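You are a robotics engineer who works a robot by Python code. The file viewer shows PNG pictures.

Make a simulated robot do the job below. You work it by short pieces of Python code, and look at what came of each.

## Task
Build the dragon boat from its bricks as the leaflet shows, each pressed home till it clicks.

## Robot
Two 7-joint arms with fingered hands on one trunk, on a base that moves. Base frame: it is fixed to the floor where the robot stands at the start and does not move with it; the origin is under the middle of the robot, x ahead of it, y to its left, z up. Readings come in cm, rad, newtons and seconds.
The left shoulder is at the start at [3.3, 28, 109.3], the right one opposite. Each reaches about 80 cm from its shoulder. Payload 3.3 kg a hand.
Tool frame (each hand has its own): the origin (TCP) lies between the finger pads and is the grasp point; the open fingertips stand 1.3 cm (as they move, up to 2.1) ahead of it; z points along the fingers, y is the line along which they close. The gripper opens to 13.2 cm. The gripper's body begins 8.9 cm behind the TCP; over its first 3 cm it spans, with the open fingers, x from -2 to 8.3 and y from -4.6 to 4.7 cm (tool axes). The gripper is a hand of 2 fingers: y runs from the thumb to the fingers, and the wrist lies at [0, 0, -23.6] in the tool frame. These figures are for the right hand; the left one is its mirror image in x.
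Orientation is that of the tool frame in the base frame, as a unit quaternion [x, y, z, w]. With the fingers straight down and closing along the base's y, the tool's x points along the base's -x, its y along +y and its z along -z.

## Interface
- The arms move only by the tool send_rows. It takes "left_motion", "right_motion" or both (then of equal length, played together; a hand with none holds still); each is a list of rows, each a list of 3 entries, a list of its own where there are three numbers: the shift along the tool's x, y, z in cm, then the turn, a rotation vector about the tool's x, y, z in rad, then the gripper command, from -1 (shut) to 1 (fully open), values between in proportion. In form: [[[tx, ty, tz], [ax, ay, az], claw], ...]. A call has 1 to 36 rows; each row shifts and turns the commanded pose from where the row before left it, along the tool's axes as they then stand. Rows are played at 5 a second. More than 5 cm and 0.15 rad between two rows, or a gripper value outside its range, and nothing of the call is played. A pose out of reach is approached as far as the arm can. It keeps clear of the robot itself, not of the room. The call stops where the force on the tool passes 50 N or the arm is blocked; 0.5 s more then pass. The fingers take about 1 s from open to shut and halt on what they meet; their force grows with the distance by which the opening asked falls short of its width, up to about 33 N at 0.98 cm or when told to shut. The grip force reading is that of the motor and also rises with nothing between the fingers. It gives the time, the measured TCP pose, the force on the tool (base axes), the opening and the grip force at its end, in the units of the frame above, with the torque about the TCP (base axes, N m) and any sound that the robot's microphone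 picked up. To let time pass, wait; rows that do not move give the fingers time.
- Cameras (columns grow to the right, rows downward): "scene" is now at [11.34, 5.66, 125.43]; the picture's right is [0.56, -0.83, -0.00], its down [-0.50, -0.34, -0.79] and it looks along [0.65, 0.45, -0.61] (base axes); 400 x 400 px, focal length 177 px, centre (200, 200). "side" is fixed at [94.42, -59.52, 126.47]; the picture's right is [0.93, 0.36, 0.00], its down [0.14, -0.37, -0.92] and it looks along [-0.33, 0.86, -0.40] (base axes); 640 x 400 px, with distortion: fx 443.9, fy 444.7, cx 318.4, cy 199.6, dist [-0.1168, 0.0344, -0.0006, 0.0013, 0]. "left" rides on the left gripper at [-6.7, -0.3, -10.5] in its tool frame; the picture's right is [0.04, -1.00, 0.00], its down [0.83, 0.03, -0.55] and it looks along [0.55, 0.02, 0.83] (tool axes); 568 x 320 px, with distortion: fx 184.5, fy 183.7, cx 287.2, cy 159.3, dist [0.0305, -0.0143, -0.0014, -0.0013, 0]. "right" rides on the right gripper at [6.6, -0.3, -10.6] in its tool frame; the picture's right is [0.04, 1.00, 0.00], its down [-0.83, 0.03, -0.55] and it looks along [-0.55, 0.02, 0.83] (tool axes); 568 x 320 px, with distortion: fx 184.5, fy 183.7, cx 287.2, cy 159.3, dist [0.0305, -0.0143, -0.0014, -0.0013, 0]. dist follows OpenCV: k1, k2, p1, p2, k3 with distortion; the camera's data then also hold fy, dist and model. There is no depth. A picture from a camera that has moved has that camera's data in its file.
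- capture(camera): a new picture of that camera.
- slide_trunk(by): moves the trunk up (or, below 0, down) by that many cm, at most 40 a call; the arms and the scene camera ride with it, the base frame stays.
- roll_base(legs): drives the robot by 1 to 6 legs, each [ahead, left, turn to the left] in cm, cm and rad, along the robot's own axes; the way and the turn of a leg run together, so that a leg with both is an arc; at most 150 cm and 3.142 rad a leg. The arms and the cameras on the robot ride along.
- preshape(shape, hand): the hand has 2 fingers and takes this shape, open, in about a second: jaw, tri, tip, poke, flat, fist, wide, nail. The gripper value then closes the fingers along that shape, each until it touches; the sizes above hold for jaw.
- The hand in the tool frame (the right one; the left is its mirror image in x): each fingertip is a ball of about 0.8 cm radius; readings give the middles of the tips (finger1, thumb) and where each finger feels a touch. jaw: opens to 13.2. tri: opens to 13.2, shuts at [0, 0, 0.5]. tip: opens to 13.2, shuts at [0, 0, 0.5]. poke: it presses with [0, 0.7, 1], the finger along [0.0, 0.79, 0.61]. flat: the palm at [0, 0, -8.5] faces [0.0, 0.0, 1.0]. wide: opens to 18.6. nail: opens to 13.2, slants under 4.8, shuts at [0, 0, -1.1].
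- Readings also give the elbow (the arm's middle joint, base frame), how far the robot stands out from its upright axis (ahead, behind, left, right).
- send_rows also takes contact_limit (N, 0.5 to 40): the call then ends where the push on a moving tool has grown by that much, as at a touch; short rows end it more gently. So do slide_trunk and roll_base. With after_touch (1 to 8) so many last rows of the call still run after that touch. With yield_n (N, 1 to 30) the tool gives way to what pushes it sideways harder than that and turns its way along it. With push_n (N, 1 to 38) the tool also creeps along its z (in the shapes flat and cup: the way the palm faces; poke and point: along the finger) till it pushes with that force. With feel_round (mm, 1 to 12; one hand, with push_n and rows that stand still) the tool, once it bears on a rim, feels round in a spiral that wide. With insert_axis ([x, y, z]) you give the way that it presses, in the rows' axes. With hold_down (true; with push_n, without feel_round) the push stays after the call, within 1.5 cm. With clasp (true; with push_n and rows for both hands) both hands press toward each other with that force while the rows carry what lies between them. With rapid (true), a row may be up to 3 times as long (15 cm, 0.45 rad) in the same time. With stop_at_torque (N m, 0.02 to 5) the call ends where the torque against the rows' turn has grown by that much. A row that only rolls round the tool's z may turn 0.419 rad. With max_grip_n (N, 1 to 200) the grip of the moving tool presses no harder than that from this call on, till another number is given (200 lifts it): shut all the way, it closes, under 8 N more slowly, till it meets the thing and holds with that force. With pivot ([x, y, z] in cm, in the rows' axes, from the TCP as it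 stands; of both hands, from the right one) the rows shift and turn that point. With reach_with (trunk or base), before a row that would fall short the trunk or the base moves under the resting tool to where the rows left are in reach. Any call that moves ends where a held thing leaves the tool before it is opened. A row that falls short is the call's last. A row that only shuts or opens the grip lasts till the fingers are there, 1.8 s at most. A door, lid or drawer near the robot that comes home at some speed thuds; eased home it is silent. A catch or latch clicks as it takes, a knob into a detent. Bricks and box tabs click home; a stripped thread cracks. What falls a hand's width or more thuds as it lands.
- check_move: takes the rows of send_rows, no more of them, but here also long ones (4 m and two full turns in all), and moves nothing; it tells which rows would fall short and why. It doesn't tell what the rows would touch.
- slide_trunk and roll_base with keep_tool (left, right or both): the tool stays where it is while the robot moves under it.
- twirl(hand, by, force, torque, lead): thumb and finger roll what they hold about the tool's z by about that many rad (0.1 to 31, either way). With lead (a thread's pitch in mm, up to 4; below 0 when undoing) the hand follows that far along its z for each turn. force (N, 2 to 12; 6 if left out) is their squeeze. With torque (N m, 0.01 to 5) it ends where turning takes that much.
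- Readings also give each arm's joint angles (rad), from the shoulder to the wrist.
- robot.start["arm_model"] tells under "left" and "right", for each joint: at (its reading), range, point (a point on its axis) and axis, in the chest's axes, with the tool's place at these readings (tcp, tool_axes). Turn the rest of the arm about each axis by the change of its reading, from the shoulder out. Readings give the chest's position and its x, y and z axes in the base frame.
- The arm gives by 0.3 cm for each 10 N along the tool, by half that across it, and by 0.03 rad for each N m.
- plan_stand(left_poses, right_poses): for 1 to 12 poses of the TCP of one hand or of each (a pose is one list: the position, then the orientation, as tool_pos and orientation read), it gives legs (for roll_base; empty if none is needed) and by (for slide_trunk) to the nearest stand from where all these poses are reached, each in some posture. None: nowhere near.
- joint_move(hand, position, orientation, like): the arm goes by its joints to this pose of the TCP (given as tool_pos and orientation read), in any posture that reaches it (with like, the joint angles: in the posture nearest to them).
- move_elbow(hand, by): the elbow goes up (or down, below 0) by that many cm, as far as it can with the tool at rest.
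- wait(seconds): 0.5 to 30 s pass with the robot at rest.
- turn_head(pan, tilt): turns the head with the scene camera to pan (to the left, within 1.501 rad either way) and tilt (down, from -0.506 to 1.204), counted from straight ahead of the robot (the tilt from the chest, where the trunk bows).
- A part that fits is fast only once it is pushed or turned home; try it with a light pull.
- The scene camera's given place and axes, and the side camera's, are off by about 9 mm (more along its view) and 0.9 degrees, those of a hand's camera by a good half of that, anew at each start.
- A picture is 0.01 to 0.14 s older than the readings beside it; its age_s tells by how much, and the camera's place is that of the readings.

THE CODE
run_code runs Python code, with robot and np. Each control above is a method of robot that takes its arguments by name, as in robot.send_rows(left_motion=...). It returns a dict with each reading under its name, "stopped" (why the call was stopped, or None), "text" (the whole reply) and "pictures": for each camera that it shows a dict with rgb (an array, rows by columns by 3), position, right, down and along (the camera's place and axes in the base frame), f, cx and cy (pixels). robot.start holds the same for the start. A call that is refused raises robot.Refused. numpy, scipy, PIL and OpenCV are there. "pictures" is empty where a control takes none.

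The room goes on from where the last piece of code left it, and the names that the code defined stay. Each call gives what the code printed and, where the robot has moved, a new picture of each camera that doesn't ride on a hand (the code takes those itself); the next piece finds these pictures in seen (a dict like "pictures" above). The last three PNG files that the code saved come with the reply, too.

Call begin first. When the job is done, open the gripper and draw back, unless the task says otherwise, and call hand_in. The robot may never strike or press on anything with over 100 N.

Request:
begin()

```text
The code runs in /workdir/runs/start0.
time_s: 0.0
left_tool_pos: [29.64, 28.35, 103.47]
left_orientation: [0.0, 1.0, -0.001, 0.0]
left_ft_force: [-0.1, -0.1, 0.1]
left_wrist_torque: [0.03, 0.02, -0.01]
left_width: 13.19
left_grip_force: 0.0
left_shape: jaw
left_fingertips: [[0.01, 7.38, 0.5], [-0.05, -7.48, 0.52]]
left_joint angles: [2.77, 0.668, -2.023, 2.086, -1.459, 0.888, -1.881]
left_elbow: [14.62, 44.08, 131.06]
right_tool_pos: [28.35, -0.13, 109.2]
right_orientation: [-0.001, 1.0, -0.001, 0.0]
right_ft_force: [-0.3, 1.6, -0.1]
right_wrist_torque: [0.02, 0.0, -0.01]
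right_width: 13.22
right_grip_force: 0.0
right_shape: jaw
right_fingertips: [[-0.05, 7.38, 0.5], [0.07, -7.43, 0.53]]
right_joint angles: [2.749, -0.227, -1.794, 1.29, -1.463, 1.171, 1.45]
right_elbow: [16.31, -18.94, 133.72]
trunk travel left (down, up): [-37.5, 38.6]
robot x, y, heading: [0.18, 0.14, -0.001]
stands out: [38.8, 28.0, 51.3, 34.1]
chest position: [1.55, 0.17, 109.27]
chest axes: [[0.9978, -0.0001, -0.0663], [0.0, 1.0, -0.0016], [0.0663, 0.0016, 0.9978]]
head pan, tilt: [0.599, 0.653]
at 0 s; pictures: scene, side
```

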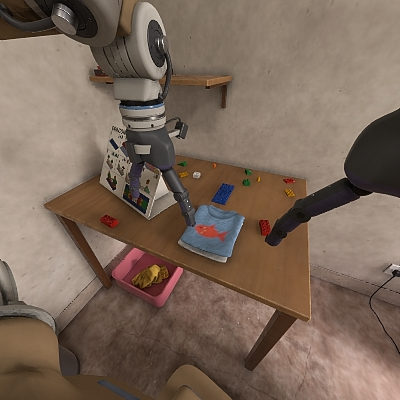

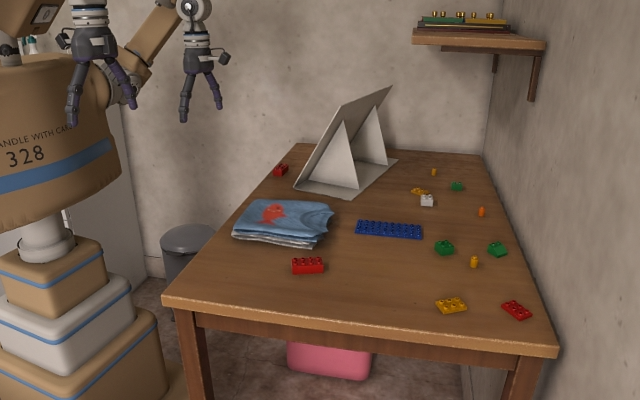

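```python
import numpy as np, cv2, json
from PIL import Image
print(robot.start.keys())
print(robot.start['arm_model'])
for k,v in robot.start['pictures'].items():
    print(k,{a:b for a,b in v.items() if a!='rgb'})
def save(p,name,scale=2,crop=None):
    im=p['rgb'] if isinstance(p,dict) else p
    if crop is not None:
        x0,y0,x1,y1=crop; im=im[y0:y1,x0:x1]
    im=cv2.resize(im,None,fx=scale,fy=scale,interpolation=cv2.INTER_CUBIC)
    Image.fromarray(im).save(name)
r=robot.capture(camera='left'); print(r['text']); L=r['pictures']['left']; save(L,'l.png')
r=robot.capture(camera='right'); R=r['pictures']['right']; save(R,'r.png')
print({a:b for a,b in R.items() if a!='rgb'})
save(robot.start['pictures']['side'],'s.png')
```

```text
dict_keys(['stopped', 'text', 'time_s', 'left_tool_pos', 'left_orientation', 'left_ft_force', 'left_wrist_torque', 'left_width', 'left_grip_force', 'left_shape', 'left_fingertips', 'left_joint angles', 'left_elbow', 'right_tool_pos', 'right_orientation', 'right_ft_force', 'right_wrist_torque', 'right_width', 'right_grip_force', 'right_shape', 'right_fingertips', 'right_joint angles', 'right_elbow', 'trunk travel left (down, up)', 'robot x, y, heading', 'stands out', 'chest position', 'chest axes', 'head pan, tilt', 'pictures', 'arm_model'])
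{'left': {'at': [2.77054, 0.66916, -2.02336, 2.0848, -1.45979, 0.88907, -1.88181], 'range': [[-1.15192, 2.96706], [-0.40143, 2.56563], [-2.56563, 2.56563], [0.03491, 2.51327], [-1.46608, 1.46608], [-2.00713, 2.00713], [-3.00197, 3.00197]], 'point': [[1.68, 21.24, 0.11], [1.68, 27.85, 0.12], [4.15, 33.26, 6.52], [11.63, 43.88, 22.48], [20.92, 26.23, 23.9], [26.44, 27.92, 19.81], [26.82, 27.94, 14.32]], 'axis': [[0.0001, -1.0, -0.0016], [-0.9329, -0.0007, 0.36], [-0.2823, -0.6192, -0.7327], [0.7413, 0.344, -0.5763], [-0.5452, -0.1922, -0.816], [-0.3069, 0.9516, -0.0191], [-0.0682, -0.002, 0.9977]], 'slides': [False, False, False, False, False, False, False], 'tcp': [28.06, 27.97, -3.77], 'tool_axes': [[-0.9977, -0.0015, -0.0682], [-0.0016, 1.0, 0.0019], [0.0682, 0.002, -0.9977]]}, 'right': {'at': [2.7482, -0.22759, -1.79455, 1.28962, -1.46311, 1.17094, 1.44985], 'range': [[-1.15192, 2.96706], [-0.40143, 2.56563], [-2.56563, 2.56563], [0.03491, 2.51327], [-1.46608, 1.46608], [-2.00713, 2.00713], [-3.00197, 3.00197]], 'point': [[1.69, -21.59, 0.05], [1.69, -28.2, 0.03], [4.93, -26.24, 7.91], [12.83, -18.98, 25.47], [18.09, 0.2, 27.65], [24.74, -0.58, 25.34], [25.11, -0.57, 19.85]], 'axis': [[0.0001, -1.0, -0.0016], [0.9247, 0.0007, -0.3807], [0.3708, 0.2242, 0.9012], [-0.9207, 0.2156, 0.3252], [0.3226, -0.0484, 0.9453], [0.1194, 0.9928, 0.0101], [0.0684, 0.0019, -0.9977]], 'slides': [False, False, False, False, False, False, False], 'tcp': [26.35, -0.53, 1.76], 'tool_axes': [[-0.9977, -0.0009, -0.0684], [-0.001, 1.0, 0.0018], [0.0684, 0.0019, -0.9977]]}}
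scene {'position': array([ 11.34,   5.66, 125.43]), 'right': array([ 5.640e-01, -8.257e-01, -3.000e-04]), 'down': array([-0.5043, -0.3442, -0.792 ]), 'along': array([ 0.6539,  0.4468, -0.6106]), 'f': 177.3, 'cx': 200.0, 'cy': 200.0, 'age_s': 0.03}
right {'position': array([ 21.68,  -0.53, 119.76]), 'right': array([-0.0435,  0.999 , -0.0033]), 'down': array([0.8323, 0.038 , 0.5531]), 'along': array([ 0.5526,  0.0213, -0.8332]), 'f': 184.5, 'cx': 287.2, 'cy': 159.3, 'fy': 183.7, 'dist': array([ 0.0305, -0.0143, -0.0014, -0.0013,  0.    ]), 'model': 'radial', 'age_s': 0.04}
left {'position': array([ 36.4 ,  27.98, 114.08]), 'right': array([-0.0395, -0.9992,  0.0025]), 'down': array([-0.8323,  0.0343,  0.5533]), 'along': array([-0.5529,  0.0198, -0.833 ]), 'f': 184.5, 'cx': 287.2, 'cy': 159.3, 'fy': 183.7, 'dist': array([ 0.0305, -0.0143, -0.0014, -0.0013,  0.    ]), 'model': 'radial', 'age_s': 0.047}
side {'position': array([ 94.42, -59.52, 126.47]), 'right': array([0.9347, 0.3554, 0.    ]), 'down': array([ 0.1415, -0.3721, -0.9174]), 'along': array([-0.326 ,  0.8575, -0.3981]), 'f': 443.9, 'cx': 318.4, 'cy': 199.6, 'fy': 444.7, 'dist': array([-0.1168,  0.0344, -0.0006,  0.0013,  0.    ]), 'model': 'radial', 'age_s': 0.031}
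taken
{'position': array([ 21.68,  -0.53, 119.76]), 'right': array([-0.0435,  0.999 , -0.0033]), 'down': array([0.8323, 0.038 , 0.5531]), 'along': array([ 0.5526,  0.0213, -0.8332]), 'f': 184.5, 'cx': 287.2, 'cy': 159.3, 'fy': 183.7, 'dist': array([ 0.0305, -0.0143, -0.0014, -0.0013,  0.    ]), 'model': 'radial', 'age_s': 0.04}
at 0 s; pictures: l.png, r.png, s.png
```

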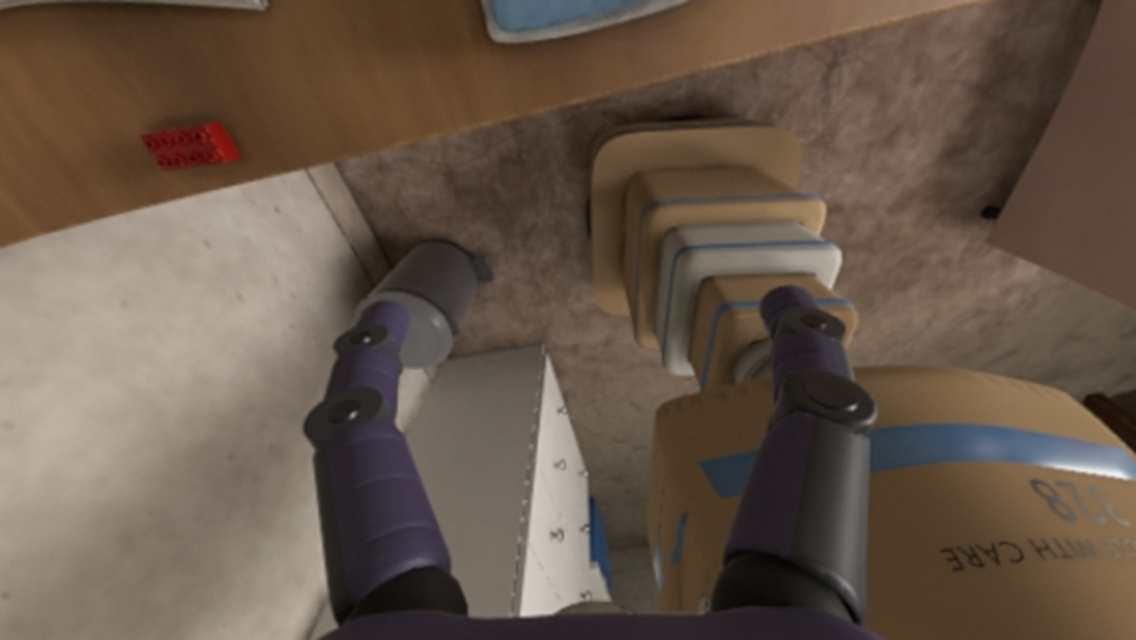

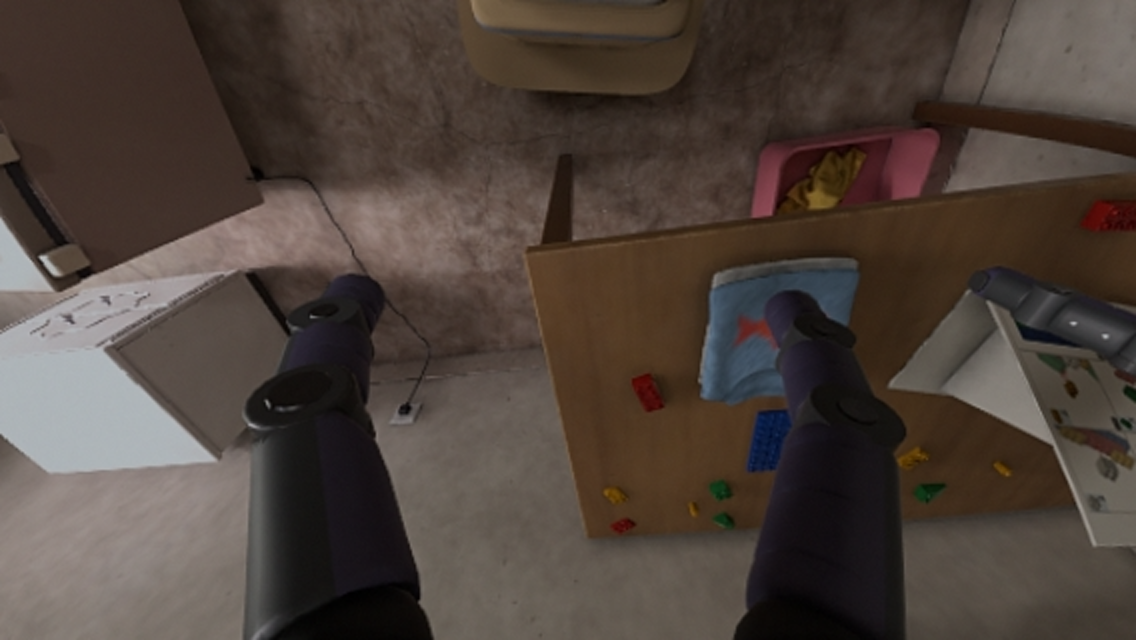

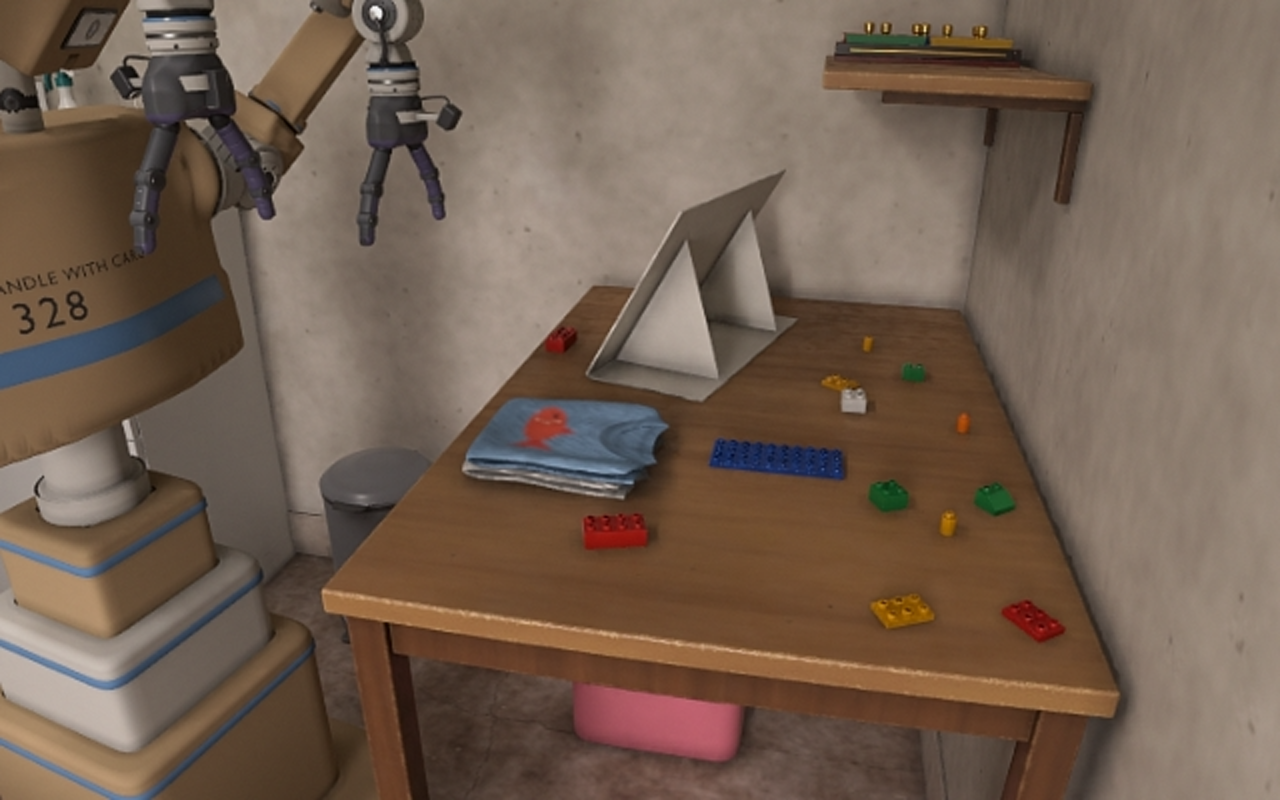

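```python
lib = r'''
import numpy as np, cv2
from PIL import Image, ImageDraw
from scipy.spatial.transform import Rotation as Rot
np.set_printoptions(precision=3,suppress=True,linewidth=150)
def save(p,name,scale=2,crop=None,gain=1.0):
    im=p['rgb'] if isinstance(p,dict) else p
    if crop is not None:
        x0,y0,x1,y1=crop; im=im[max(y0,0):y1,max(x0,0):x1]
    im=cv2.resize(np.ascontiguousarray(im),None,fx=scale,fy=scale,interpolation=cv2.INTER_CUBIC)
    if gain!=1.0: im=(255*np.clip(im/255.*gain,0,1)).astype(np.uint8)
    Image.fromarray(im).save(name)
def Kof(p):
    return np.array([[p['f'],0,p['cx']],[0,p.get('fy',p['f']),p['cy']],[0,0,1.]])
def Dof(p):
    return np.array(p.get('dist',np.zeros(5)),float)
def Rof(p):
    return np.array([p['right'],p['down'],p['along']],float).T
def ray(p,u,v):
    xy=cv2.undistortPointsIter(np.array([[[u,v]]],float),Kof(p),Dof(p),None,None,(3,50,1e-9))[0,0]
    d=Rof(p)@np.array([xy[0],xy[1],1.]); return np.array(p['position'],float),d/np.linalg.norm(d)
def onz(p,u,v,z):
    o,d=ray(p,u,v); return o+d*(z-o[2])/d[2]
def proj(p,X):
    X=np.atleast_2d(np.array(X,float)); c=(X-np.array(p['position']))@Rof(p)
    uv,_=cv2.projectPoints(c.reshape(-1,1,3),np.zeros(3),np.zeros(3),Kof(p),Dof(p)); return uv.reshape(-1,2)
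def tri(*obs):
    A=np.zeros((3,3));b=np.zeros(3);rs=[]
    for p,u,v in obs:
        o,d=ray(p,u,v);M=np.eye(3)-np.outer(d,d);A+=M;b+=M@o;rs.append((o,M))
    X=np.linalg.solve(A,b); return X,[float(round(np.linalg.norm(M@(X-o)),2)) for o,M in rs]
'''
open('lib.py','w').write(lib); exec(lib)
S=robot.start['pictures']['side']; C=robot.start['pictures']['scene']
print('near right corner',tri((S,163,296),(C,310,316),(R,264,125)))
print('far right corner',tri((S,558,346),(C,307,180),(R,294,268)))
print('near left corner',tri((S,297,143),(C,43,205)))
print('red1',tri((S,308,264),(C,265,227),(R,324,196)))
print('red2',tri((S,280,169),(C,109,220),(L,95,73)))
print('blue',tri((S,389,229),(C,223,193)))
print('yellow plate',tri((S,451,305),(C,290,192),(R,307,247)))
print('red plate',tri((S,516,310),(C,289,181),(R,311,263)))
print('leaflet bottom right',tri((S,294,187),(C,148,218),(L,133,3)))
for n,uv in dict(farleft=(481,155),leaf_tr=(340,106),leaf_tl=(392,86),stand_br=(352,200),stand_bl=(398,159)).items():
    print(n,onz(S,*uv,75))
save(C,'c.png',3)
```

```text
near right corner (array([41.044, -6.012, 75.999]), [1.03, 1.07, 0.54])
far right corner (array([111.683,   5.548,  75.974]), [0.49, 1.13, 0.9])
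near left corner (array([ 23.171, 101.809,  74.421]), [0.99, 0.99])
red1 (array([63.863, 12.671, 77.186]), [1.05, 1.07, 0.39])
red2 (array([32.813, 63.687, 77.066]), [1.43, 0.36, 1.14])
blue (array([75.974, 36.459, 76.143]), [0.78, 0.78])
yellow plate (array([93.483, 10.101, 76.643]), [0.56, 0.79, 0.55])
red plate (array([105.055,  12.958,  76.445]), [0.43, 1.01, 0.65])
leaflet bottom right (array([42.586, 52.546, 76.26 ]), [1.53, 0.25, 1.36])
farleft [ 95.634 114.038  75.   ]
leaf_tr [ 16.157 181.006  75.   ]
leaf_tl [ 28.716 263.444  75.   ]
stand_br [61.507 54.544 75.   ]
stand_bl [66.439 97.106 75.   ]
at 0 s; pictures: c.png
```

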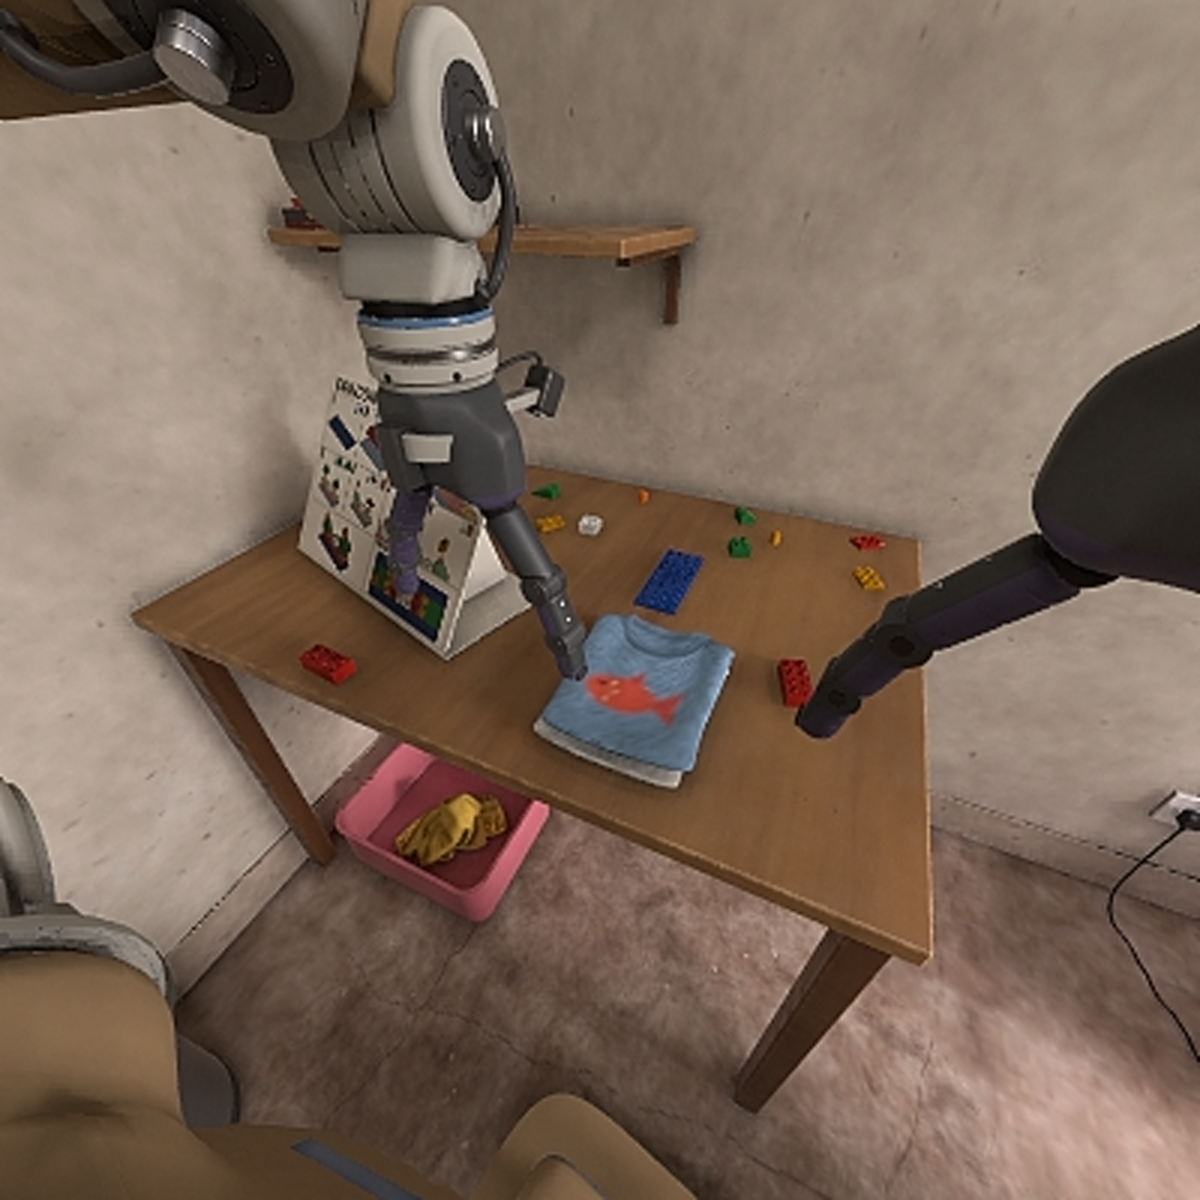

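```python
lib2 = r'''
ST={}
GRIP={'left':1.0,'right':1.0}
def upd(r):
    for k,v in r.items():
        if k not in('pictures',): ST[k]=v
    return r
def pose(h):
    return np.array(ST[h+'_tool_pos'],float),Rot.from_quat(ST[h+'_orientation']).as_matrix()
def brief(r,hs=('left','right')):
    s='t=%s stopped=%s'%(r.get('time_s'),r.get('stopped'))
    for h in hs:
        if h+'_tool_pos' in r:
            s+='\n  %s p=%s q=%s F=%s T=%s w=%s gf=%s'%(h,r[h+'_tool_pos'],r[h+'_orientation'],r[h+'_ft_force'],r.get(h+'_wrist_torque'),r[h+'_width'],r[h+'_grip_force'])
    known=('time_s','left_tool','left_ori','left_ft','left_wrist','left_width','left_grip','left_shape','left_fingertips','left_joint','left_elbow','right_tool','right_ori','right_ft','right_wrist','right_width','right_grip','right_shape','right_fingertips','right_joint','right_elbow','trunk travel','robot x','stands out','chest','head pan')
    for l in r['text'].split('\n'):
        if not l.startswith(known): s+='\n  | '+l
    print(s)
def mkrows(p0,R0,p1,R1,g,step=3.0,astep=0.12,n=None):
    p0=np.array(p0,float);p1=np.array(p1,float)
    rv=Rot.from_matrix(R0.T@R1).as_rotvec()
    if n is None: n=int(max(1,np.ceil(np.linalg.norm(p1-p0)/step),np.ceil(np.linalg.norm(rv)/astep)))
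    rows=[];Rc=R0.copy();dR=Rot.from_rotvec(rv/n).as_matrix()
    for i in range(n):
        rows.append([(Rc.T@(p1-p0)/n).tolist(),(rv/n).tolist(),float(g)]);Rc=Rc@dR
    return rows
def check(h,p1,R1=None):
    p0,R0=pose(h)
    if R1 is None: R1=R0
    rows=mkrows(p0,R0,p1,R1,GRIP[h],step=5,astep=0.15)
    if len(rows)>36: rows=mkrows(p0,R0,p1,R1,GRIP[h],n=36)
    r=robot.check_move(**{h+'_motion':rows}); print('CHECK',r['text']); return r
def goto(h,p1=None,R1=None,g=None,step=3.0,astep=0.12,quiet=False,**kw):
    p0,R0=pose(h)
    if R1 is None: R1=R0
    if p1 is None: p1=p0
    if g is not None: GRIP[h]=g
    rows=mkrows(p0,R0,p1,R1,GRIP[h],step,astep)
    for i in range(0,len(rows),36):
        r=upd(robot.send_rows(**{h+'_motion':rows[i:i+36]},**kw))
        if r['stopped']: break
    if not quiet or r['stopped']: brief(r,(h,))
    return r
def cap(c):
    return robot.capture(camera=c)['pictures'][c]
def Rz(a): return Rot.from_rotvec([0,0,a]).as_matrix()
def Ry(a): return Rot.from_rotvec([0,a,0]).as_matrix()
def Rx(a): return Rot.from_rotvec([a,0,0]).as_matrix()
RD=np.diag([-1.,1,-1])
def quat(Rm): return Rot.from_matrix(Rm).as_quat().tolist()
'''
open('lib2.py','w').write(lib2); exec(lib2)
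upd(robot.start)
ims=[]
for pan,tilt in[(1.5,0.6),(-0.3,0.7),(-1.5,0.6)]:
    r=upd(robot.turn_head(pan=pan,tilt=tilt)); print(list(r['pictures'].keys())); ims.append(cap('scene'))
look=ims
save(np.hstack([i['rgb'] for i in ims]),'look.png',1.6)
r=upd(robot.turn_head(pan=0.9,tilt=0.5)); print(r['text'])
```

```text
[]
[]
[]
time_s: 8.2
left_tool_pos: [29.61, 28.37, 103.49]
left_orientation: [0.0, 1.0, -0.001, 0.0]
left_ft_force: [0.3, 0.4, 0.0]
left_wrist_torque: [-0.04, 0.0, 0.0]
left_width: 13.19
left_grip_force: 0.0
left_shape: jaw
left_fingertips: [[0.01, 7.38, 0.5], [-0.05, -7.48, 0.52]]
left_joint angles: [2.772, 0.67, -2.023, 2.084, -1.461, 0.89, -1.883]
left_elbow: [14.62, 44.08, 131.06]
right_tool_pos: [28.33, -0.12, 109.22]
right_orientation: [-0.001, 1.0, -0.001, -0.001]
right_ft_force: [-1.1, 0.3, 0.1]
right_wrist_torque: [-0.03, -0.01, -0.03]
right_width: 13.22
right_grip_force: 0.0
right_shape: jaw
right_fingertips: [[-0.05, 7.38, 0.5], [0.07, -7.43, 0.53]]
right_joint angles: [2.751, -0.23, -1.798, 1.286, -1.463, 1.176, 1.447]
right_elbow: [16.15, -18.86, 133.74]
trunk travel left (down, up): [-37.5, 38.6]
robot x, y, heading: [0.18, 0.14, -0.001]
stands out: [38.8, 28.0, 51.3, 34.1]
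chest position: [1.55, 0.18, 109.27]
chest axes: [[0.9978, -0.0001, -0.0663], [0.0, 1.0, -0.0016], [0.0663, 0.0016, 0.9978]]
head pan, tilt: [0.901, 0.501]
at 8 s; pictures: scene, side, look.png
```

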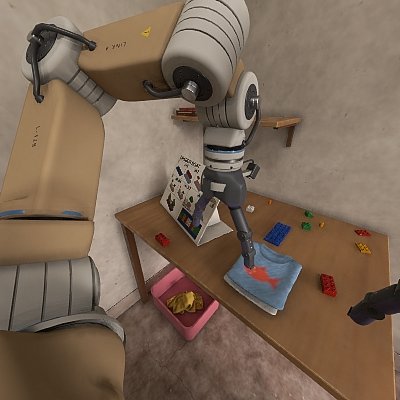

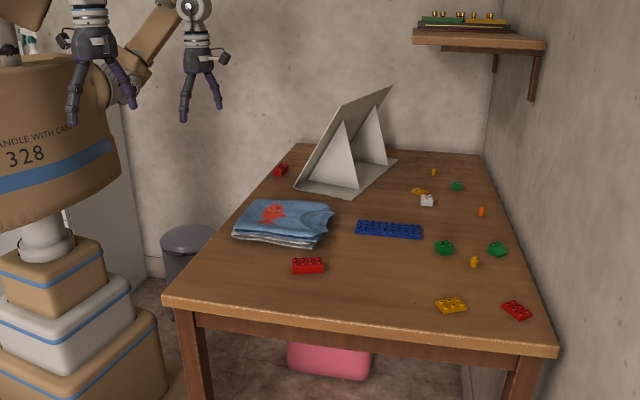

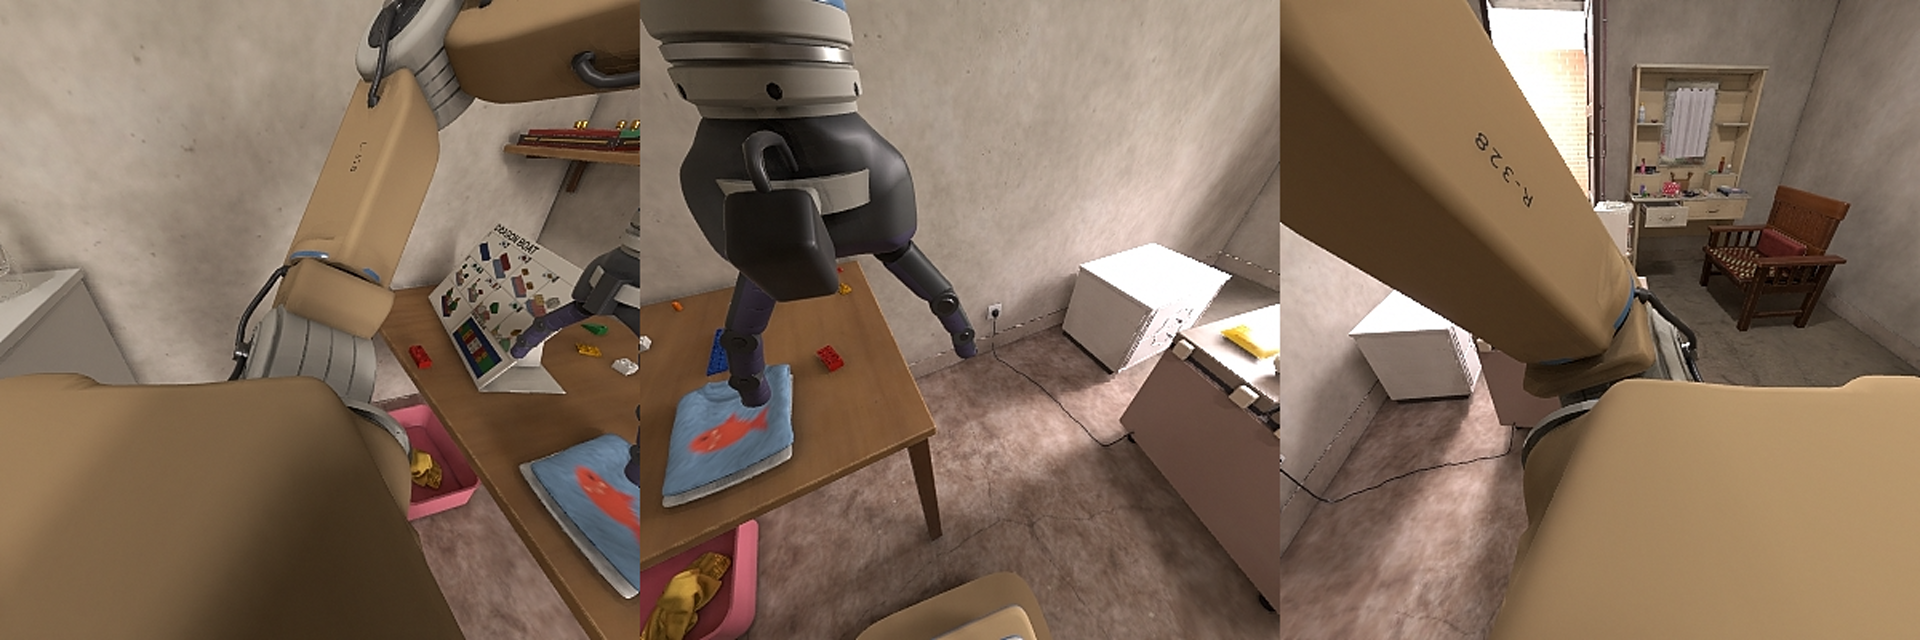

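```python
def camtool(h,P):
    p,Rm=pose(h); return Rm.T@(np.array(P['position'])-p), Rm.T@Rof(P)
CT={'left':camtool('left',cap('left')),'right':camtool('right',cap('right'))}
print(CT)
def lookpose(h,cpos,target,up=(0,0,1)):
    a=np.array(target,float)-cpos;a/=np.linalg.norm(a)
    rt=np.cross(a,up);rt/=np.linalg.norm(rt);dn=np.cross(a,rt)
    Rc=np.array([rt,dn,a]).T; t,Rct=CT[h]; Rm=Rc@Rct.T
    Rm=Rot.from_matrix(Rm).as_matrix()
    return np.array(cpos,float)-Rm@t,Rm
print(tri((S,392,86),(look[0],(507-0)/1.6,223/1.6)),tri((S,340,106),(look[0],584/1.6,270/1.6)),tri((S,294,187),(look[0],480/1.6,391/1.6)))
p,Rm=lookpose('left',np.array([28,66,108.]),[50,72,86])
print(p,Rm); check('left',p,Rm)
```

```text
{'left': (array([ -6.78 ,  -0.381, -10.599]), array([[ 0.04 ,  0.832,  0.554],
       [-0.999,  0.034,  0.021],
       [-0.001, -0.554,  0.832]])), 'right': (array([  6.692,  -0.388, -10.546]), array([[ 0.041, -0.832, -0.553],
       [ 0.999,  0.036,  0.021],
       [ 0.002, -0.554,  0.833]]))}
(array([ 64.048,  89.602, 102.509]), [0.2, 0.2]) (array([ 57.136,  55.64 , 102.533]), [0.7, 0.7]) (array([43.755, 51.792, 76.708]), [0.97, 0.97])
[36.854 68.547 99.422] [[-0.162 -0.271  0.949]
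 [-0.085  0.962  0.26 ]
 [-0.983 -0.039 -0.179]]
CHECK left hand would fall short: row 2, 3, 4, 5, 6, 7, 8, 9, 10 (row 2: joint 1, 5 at its end (1 is at the shoulder); short by 1.5 cm and 0.052 rad; another posture of the arm reaches the last pose; with reach_with the robot looks for a place from which the rows are in reach)
left fingertips at the last pose, as now bent (base frame): [[35.2, 75.6, 99.2], [39.3, 61.3, 99.7]]
at 8 s; pictures: scene, side
```

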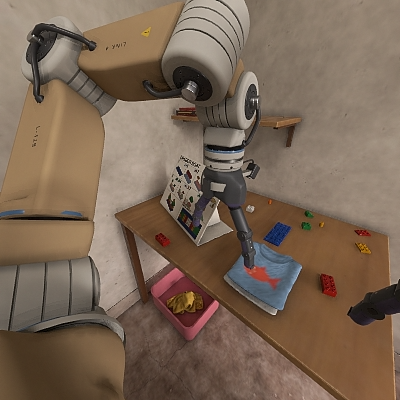

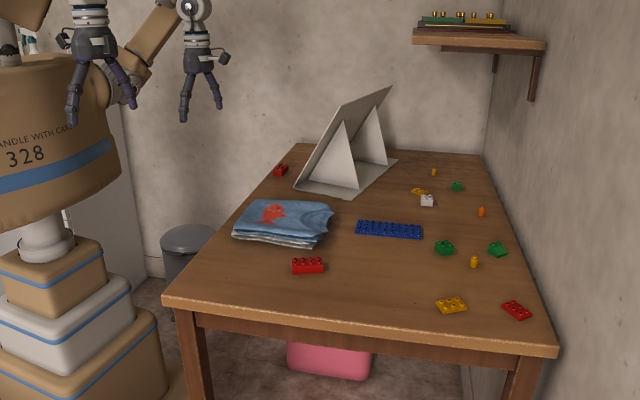

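```python
lib3 = r'''
from scipy.optimize import least_squares
AM=robot.start['arm_model']
def chest():
    return np.array(ST['chest position'],float),np.array(ST['chest axes'],float).T
def rod(a,t):
    K=np.array([[0,-a[2],a[1]],[a[2],0,-a[0]],[-a[1],a[0],0]]); return np.eye(3)+np.sin(t)*K+(1-np.cos(t))*K@K
_AX={h:[np.array(a)/np.linalg.norm(a) for a in AM[h]['axis']] for h in AM}
_PT={h:[np.array(a) for a in AM[h]['point']] for h in AM}
def fk(h,q,ch=None,full=False):
    m=AM[h];Rm=np.eye(3);t=np.zeros(3);pts=[];axs=[]
    for i in range(7):
        pt=_PT[h][i];pts.append(Rm@pt+t);axs.append(Rm@_AX[h][i])
        Ri=rod(_AX[h][i],q[i]-m['at'][i]); t=t+Rm@(pt-Ri@pt); Rm=Rm@Ri
    p=Rm@np.array(m['tcp'])+t; Rt=Rm@np.array(m['tool_axes']).T
    cp,cR=ch if ch is not None else chest()
    if full: return cR@p+cp,cR@Rt,[cR@x+cp for x in pts],[cR@x for x in axs]
    return cR@p+cp,cR@Rt
def ik(h,p,Rm,q0,ch=None,marg=0.03,it=60):
    lo,hi=np.array(AM[h]['range']).T; q=np.clip(np.array(q0,float),lo+marg,hi-marg); mid=(lo+hi)/2
    for k in range(it):
        pp,RR,pts,axs=fk(h,q,ch,True)
        e=np.r_[p-pp,30*Rot.from_matrix(Rm@RR.T).as_rotvec()]
        J=np.array([np.r_[np.cross(a,pp-x),30*a] for a,x in zip(axs,pts)]).T
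        if np.linalg.norm(e)<0.02 and k>it//3: break
        free=np.ones(7,bool)
        for _ in range(3):
            Jf=J*free; Ji=Jf.T@np.linalg.inv(Jf@Jf.T+4*np.eye(6))
            u=(q-mid)/(hi-lo)*2
            dq=Ji@e+((np.eye(7)-Ji@Jf)@(-0.25*u**5*free) if k<it*0.6 else 0)
            bad=((q+dq>hi-marg)&(q>hi-marg-1e-3))|((q+dq<lo+marg)&(q<lo+marg+1e-3))
            if not (bad&free).any(): break
            free&=~bad
        dq*=min(1,0.4/max(np.abs(dq).max(),1e-9)); q=np.clip(q+dq,lo+marg,hi-marg)
    pp,RR=fk(h,q,ch); err=np.linalg.norm(np.r_[p-pp,30*Rot.from_matrix(Rm@RR.T).as_rotvec()])
    return q,err,float(np.minimum(q-lo,hi-q).min())
def ikall(h,p,Rm,ch=None,n=14,seed=0):
    rng=np.random.default_rng(seed);lo,hi=np.array(AM[h]['range']).T;out=[]
    for i in range(n):
        q0=ST[h+'_joint angles'] if i==0 else rng.uniform(lo,hi)
        q,e,m=ik(h,np.array(p,float),Rm,q0,ch)
        if e<0.3 and not any(np.abs(q-o[0]).max()<0.4 for o in out): out.append((q,m,fk(h,q,ch,True)[2][3]))
    return sorted(out,key=lambda o:-o[1])
'''
open('lib3.py','w').write(lib3); exec(lib3)
print(fk('left',ST['left_joint angles']),pose('left'))
p,Rm=lookpose('left',np.array([31,74,102.]),[54,70.5,86])
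print(p,Rm)
for o in ikall('left',p,Rm): print(o)
```

```text
(array([ 29.294,  28.149, 103.66 ]), array([[-1.   , -0.002,  0.003],
       [-0.002,  1.   , -0.001],
       [-0.003, -0.001, -1.   ]])) (array([ 29.61,  28.37, 103.49]), array([[-1.   ,  0.   ,  0.   ],
       [ 0.   ,  1.   , -0.002],
       [-0.   , -0.002, -1.   ]]))
[41.395 72.547 95.051] [[-0.021  0.148  0.989]
 [-0.037  0.988 -0.149]
 [-0.999 -0.04  -0.015]]
(array([-0.144,  1.218,  0.659,  0.768, -0.845,  0.848,  2.244]), 0.6215746266269171, array([  3.689,  55.959, 100.536]))
(array([-0.074,  1.383, -0.506,  0.684,  0.966,  0.83 , -2.59 ]), 0.41232180812604247, array([  4.757,  56.382, 102.182]))
(array([ 0.297,  1.318, -0.938,  0.448,  1.16 ,  0.841, -2.373]), 0.30614634065143465, array([  7.062,  55.647, 100.373]))
(array([ 1.297,  1.061,  1.773,  0.39 ,  1.179, -1.709, -1.257]), 0.28749658868268213, array([ 14.169,  54.8  , 104.796]))
(array([ 2.813,  1.926, -2.477,  0.892, -0.566,  0.885,  2.48 ]), 0.08912262930902815, array([  2.049,  55.937, 100.531]))
at 8 s; pictures: none, as the robot has not moved
```

```python
p0=np.array([28,64,108.])
sol=ikall('left',p0,Rm)
for o in sol: print(o)
q,e,m=ik('left',p0,Rm,[-0.144,1.218,0.659,0.768,-0.845,0.848,2.244]); print(q,e,m)
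r=upd(robot.joint_move(hand='left',position=p0.tolist(),orientation=quat(Rm),like=q.tolist())); brief(r); print(r['left_joint angles'])
L=cap('left'); save(L,'l.png',2)
check('left',p,Rm)
```

```text
(array([ 0.898,  2.274, -1.797,  1.695,  1.094,  0.583, -2.682]), 0.29131576334419274, array([ -9.592,  52.021, 119.999]))
(array([ 2.332,  2.311, -1.401,  1.704, -1.045,  0.6  ,  2.732]), 0.2547949914457215, array([-10.541,  51.415,  98.312]))
(array([-0.67 ,  0.858,  1.765,  1.672, -1.219,  0.536,  2.667]), 0.24684709302178542, array([-8.515, 51.874, 97.014]))
[-0.669  0.858  1.765  1.672 -1.219  0.536  2.667] 0.0009243722716040286 0.24680048732068793
t=12.6 stopped=None
  left p=[27.98, 63.99, 107.95] q=[0.039, 0.712, -0.066, 0.698] F=[0.1, 0.7, 0.0] T=[0.01, 0.03, 0.0] w=13.19 gf=0.1
  right p=[28.32, -0.12, 109.23] q=[-0.001, 1.0, -0.001, -0.001] F=[0.5, 0.2, 0.5] T=[0.01, -0.03, -0.01] w=13.22 gf=0.1
[0.735, 2.255, -1.819, 1.676, 1.288, 0.511, -2.62]
CHECK every row is in reach
left fingertips at the last pose, as now bent (base frame): [[43.0, 79.8, 94.8], [40.8, 65.1, 95.4]]
at 13 s; pictures: scene, side, l.png
```

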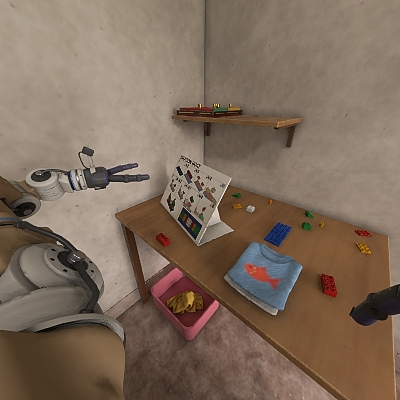

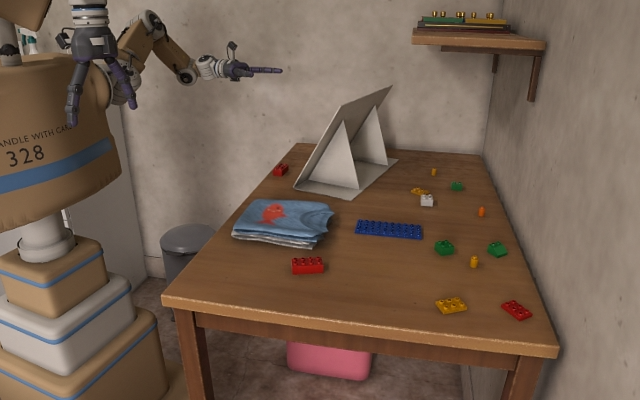

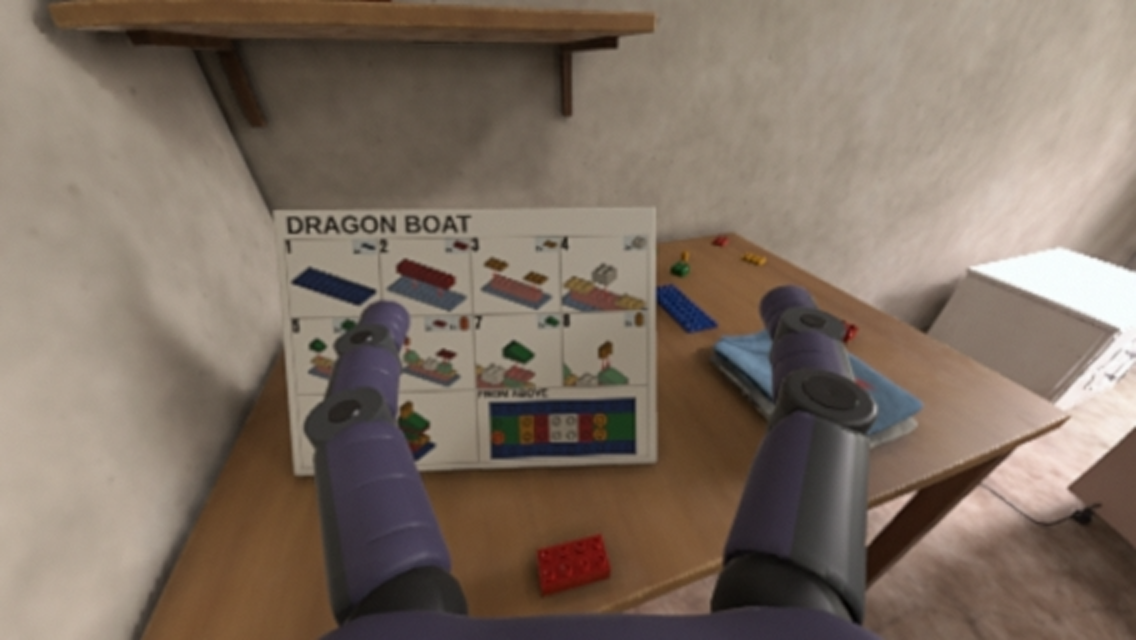

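```python
L0=L; C=seen['scene']; S=seen['side']
save(C,'c.png',6,crop=(150,140,250,260))
TL=tri((L,137,105),(S,392,86),(C,179,153));TR=tri((L,327.5,104),(S,340,106),(C,231,178));BR=tri((L,328.5,231.5),(S,294,187),(C,195,244))
print(TL,TR,BR)
r=goto('left',[38,72,99],Rm)
L1=cap('left'); save(L1,'l.png',3,crop=(80,30,480,320))
```

```text
(array([ 62.816,  92.858, 101.941]), [0.98, 0.63, 1.11]) (array([ 58.047,  50.511, 102.026]), [0.76, 1.0, 0.27]) (array([42.589, 52.765, 76.472]), [0.84, 1.33, 0.65])
t=14.5 stopped=None
  left p=[37.97, 72.01, 98.94] q=[0.04, 0.712, -0.067, 0.697] F=[0.5, -0.3, -0.1] T=[0.0, 0.03, -0.01] w=13.19 gf=0.1
  | left joints allow a turn about the tool's z of: [0.0, 0.0]
at 14 s; pictures: scene, side, c.png, l.png
```

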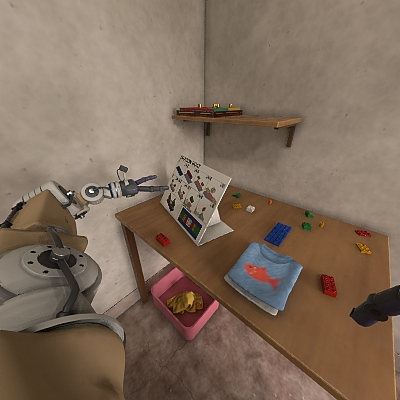

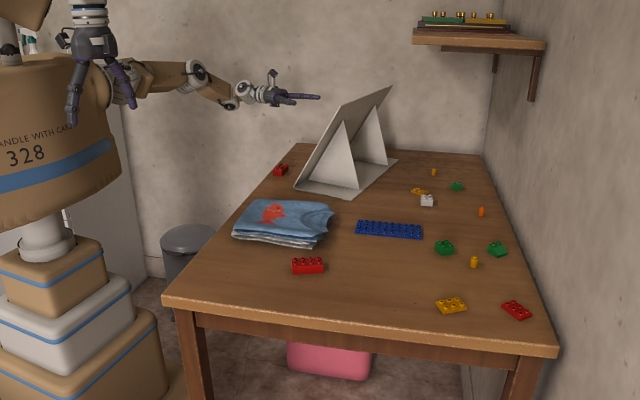

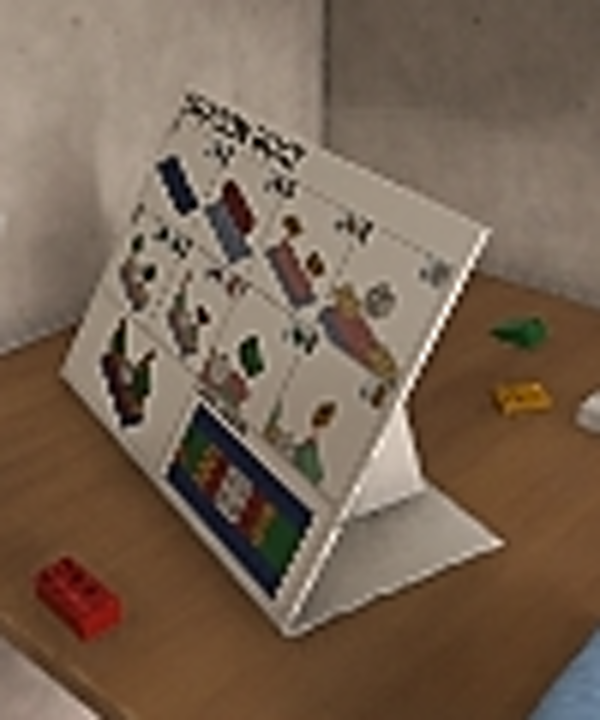

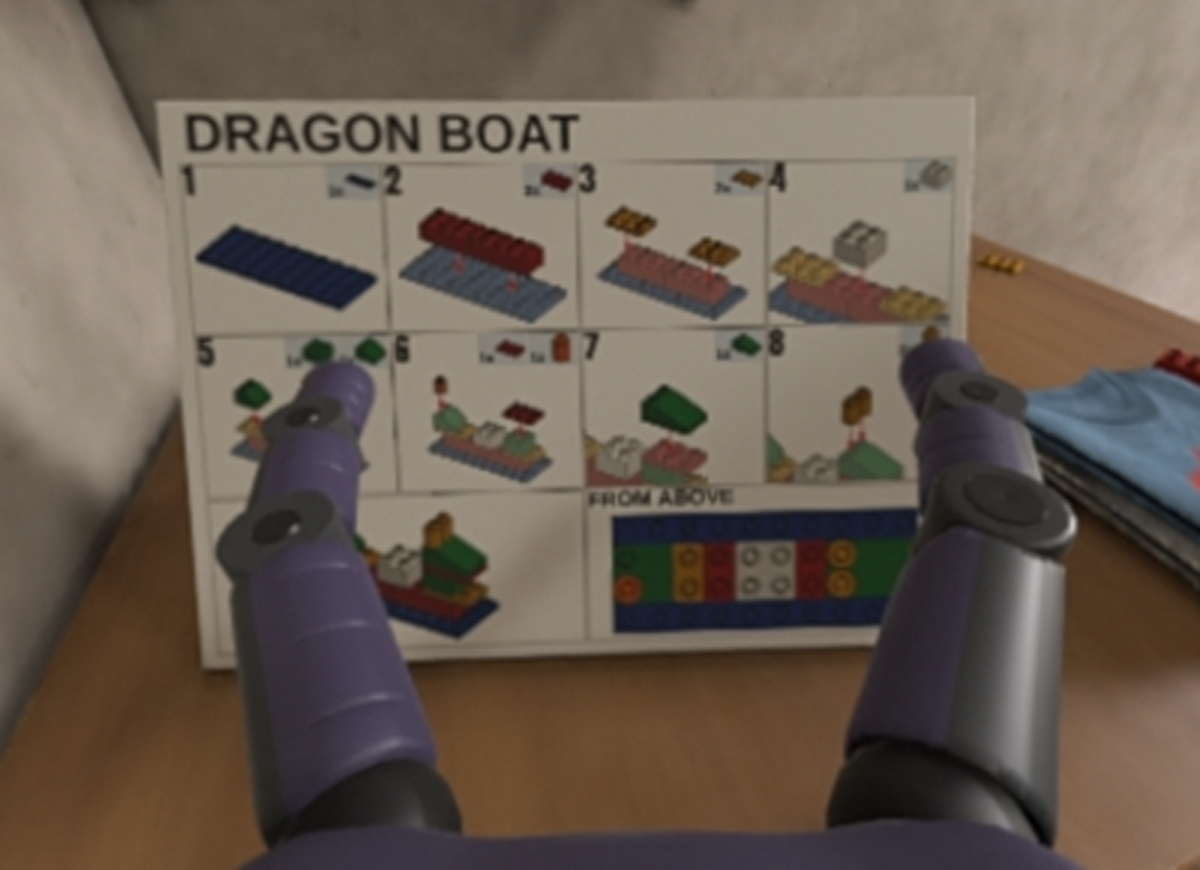

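```python
C0=robot.start['pictures']['scene']; S=seen['side']; C=seen['scene']
print('bin lid',onz(S,190,238,30),onz(S,190,238,40),onz(S,190,238,50))
print('cab floor corner',onz(S,146,277,0),'bin base',onz(S,180,318,0))
print('basin',[onz(C0,u,v,15) for u,v in[(111,273),(161,306),(184,268),(133,248)]])
print('legs',onz(C0,107,288,0),onz(C0,250,370,0),onz(R,282,78,0))
print('base',[onz(R,u,v,22) for u,v in[(236,38),(290,46),(345,40)]])
for n,uv in dict(red1=(308,264),red2=(280,169),blue=(389,229),yp1=(451,305),rp=(516,310),yc1=(474,262),g1=(444,247),g2=(497,249),cone=(482,212),white=(427,200),yp2=(419,191),g3=(457,187),yc2=(434,172)).items():
    print(n,onz(S,*uv,76.5))
for n,uv in dict(nr=(163,296),fr=(558,346),fl=(481,155),nl=(297,143)).items(): print(n,onz(S,*uv,75.5))
print('shelf',tri((S,412,30),(C,172,115)),tri((S,545,42),(C,302,119)))
```

```text
bin lid [-24.027  85.892  30.   ] [-11.749  70.819  40.   ] [ 0.529 55.745 50.   ]
cab floor corner [-57.001  86.879   0.   ] bin base [-19.883  66.071   0.   ]
basin [array([30.577, 90.505, 15.   ]), array([34.601, 48.714, 15.   ]), array([60.809, 52.679, 15.   ]), array([52.069, 94.769, 15.   ])]
legs [24.809 94.285  0.   ] [41.498 -4.967  0.   ] [42.616 -3.102  0.   ]
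base [array([ 23.578, -23.176,  22.   ]), array([25.407,  0.607, 22.   ]), array([22.173, 24.692, 22.   ])]
red1 [63.626 15.256 76.5  ]
red2 [32.234 67.664 76.5  ]
blue [76.18  37.327 76.5  ]
yp1 [93.754 11.145 76.5  ]
rp [105.334  13.539  76.5  ]
yc1 [96.957 28.422 76.5  ]
g1 [90.022 32.888 76.5  ]
g2 [101.705  36.123  76.5  ]
cone [97.661 55.917 76.5  ]
white [82.419 58.793 76.5  ]
yp2 [79.2   64.742 76.5  ]
g3 [89.687 72.193 76.5  ]
yc2 [81.272 83.303 76.5  ]
nr [41.097 -4.596 75.5  ]
fr [112.234   6.84   75.5  ]
fl [ 95.622 112.352  75.5  ]
nl [ 23.843 101.457  75.5  ]
shelf (array([ 66.727, 106.444, 120.401]), [0.23, 0.23]) (array([105.492,  51.036, 120.484]), [0.45, 0.45])
at 14 s; pictures: none, as the robot has not moved
```

```python
BR0=dict(red1=(63.7,14),red2=(32.5,66),blue=(76,37),yp1=(93.6,10.6),rp=(105.2,13.3),yc1=(97,28.4),g1=(90,32.9),g2=(101.7,36.1),cone=(97.7,55.9),white=(82.4,58.8),yp2=(79.2,64.7),g3=(89.7,72.2),yc2=(81.3,83.3))
for n in['blue','rp','g2','cone','g3','yc2']:
    for h in['left','right']:
        x,y=BR0[n]
        try:
            r=robot.plan_stand(**{h+'_poses':[[x,y,77]+quat(RD)]}); print(n,h,r['text'].replace('\n',' | '))
        except Exception as e: print(n,h,e)
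```

```text
blue left legs: [[15.0, 15.0, 0.0], [0.0, 0.0, -0.524]] | by: 0.0
blue right legs: [[15.0, 22.5, 0.0], [0.0, 0.0, 1.047]] | by: 0.0
rp left legs: [[67.5, -30.0, 0.0]] | by: 0.0
rp right legs: [[75.0, -15.0, 0.0], [0.0, 0.0, 1.047]] | by: 0.0
g2 left legs: [[75.0, -15.0, 0.0]] | by: 0.0
g2 right legs: [[75.0, -15.0, 0.0], [0.0, 0.0, 1.571]] | by: -10.0
cone left legs: [[82.5, -15.0, 0.0]] | by: 0.0
cone right legs: None | by: None
g3 left legs: None | by: None
g3 right legs: None | by: None
yc2 left legs: None | by: None
yc2 right legs: None | by: None
at 14 s; pictures: scene, side
```

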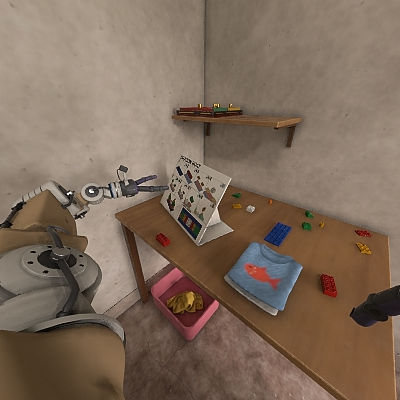

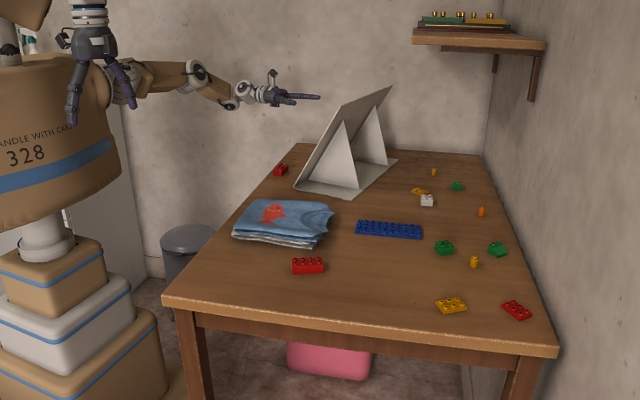

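```python
r=upd(robot.roll_base(legs=[[4,20,0]],keep_tool='left')); brief(r); print(r['robot x, y, heading'],r['left_joint angles'],r['left_elbow'])
L2=cap('left')
# leaflet plane from own views
def p3(u,v): return 80+u/3,30+v/3
TL=tri((L0,137,105),(L1,*p3(156,101)),(S,392,86));TR=tri((L0,327.5,104),(L1,*p3(974,96)),(S,340,106));BL=tri((L0,147.5,238),(L1,*p3(203,669)))
print(TL,TR,BL)
```

```text
t=14.9 stopped=None
  left p=[38.0, 72.02, 98.89] q=[0.038, 0.713, -0.067, 0.697] F=[-0.4, -0.3, 0.8] T=[0.01, 0.02, 0.0] w=13.19 gf=0.0
  right p=[28.25, -0.12, 109.27] q=[-0.001, 1.0, -0.001, -0.001] F=[0.3, -0.5, 0.6] T=[-0.01, 0.0, 0.01] w=13.22 gf=0.1
  | cut short: leg 1
[0.18, 0.14, -0.001] [1.016, 1.581, -2.14, 0.675, 1.442, 0.41, -2.201] [3.77, 57.4, 106.81]
(array([ 63.428,  92.394, 101.692]), [0.38, 0.21, 0.57]) (array([ 58.127,  50.244, 101.987]), [0.67, 0.43, 1.09]) (array([48.316, 94.404, 74.433]), [0.08, 0.08])
at 15 s; pictures: scene, side
```

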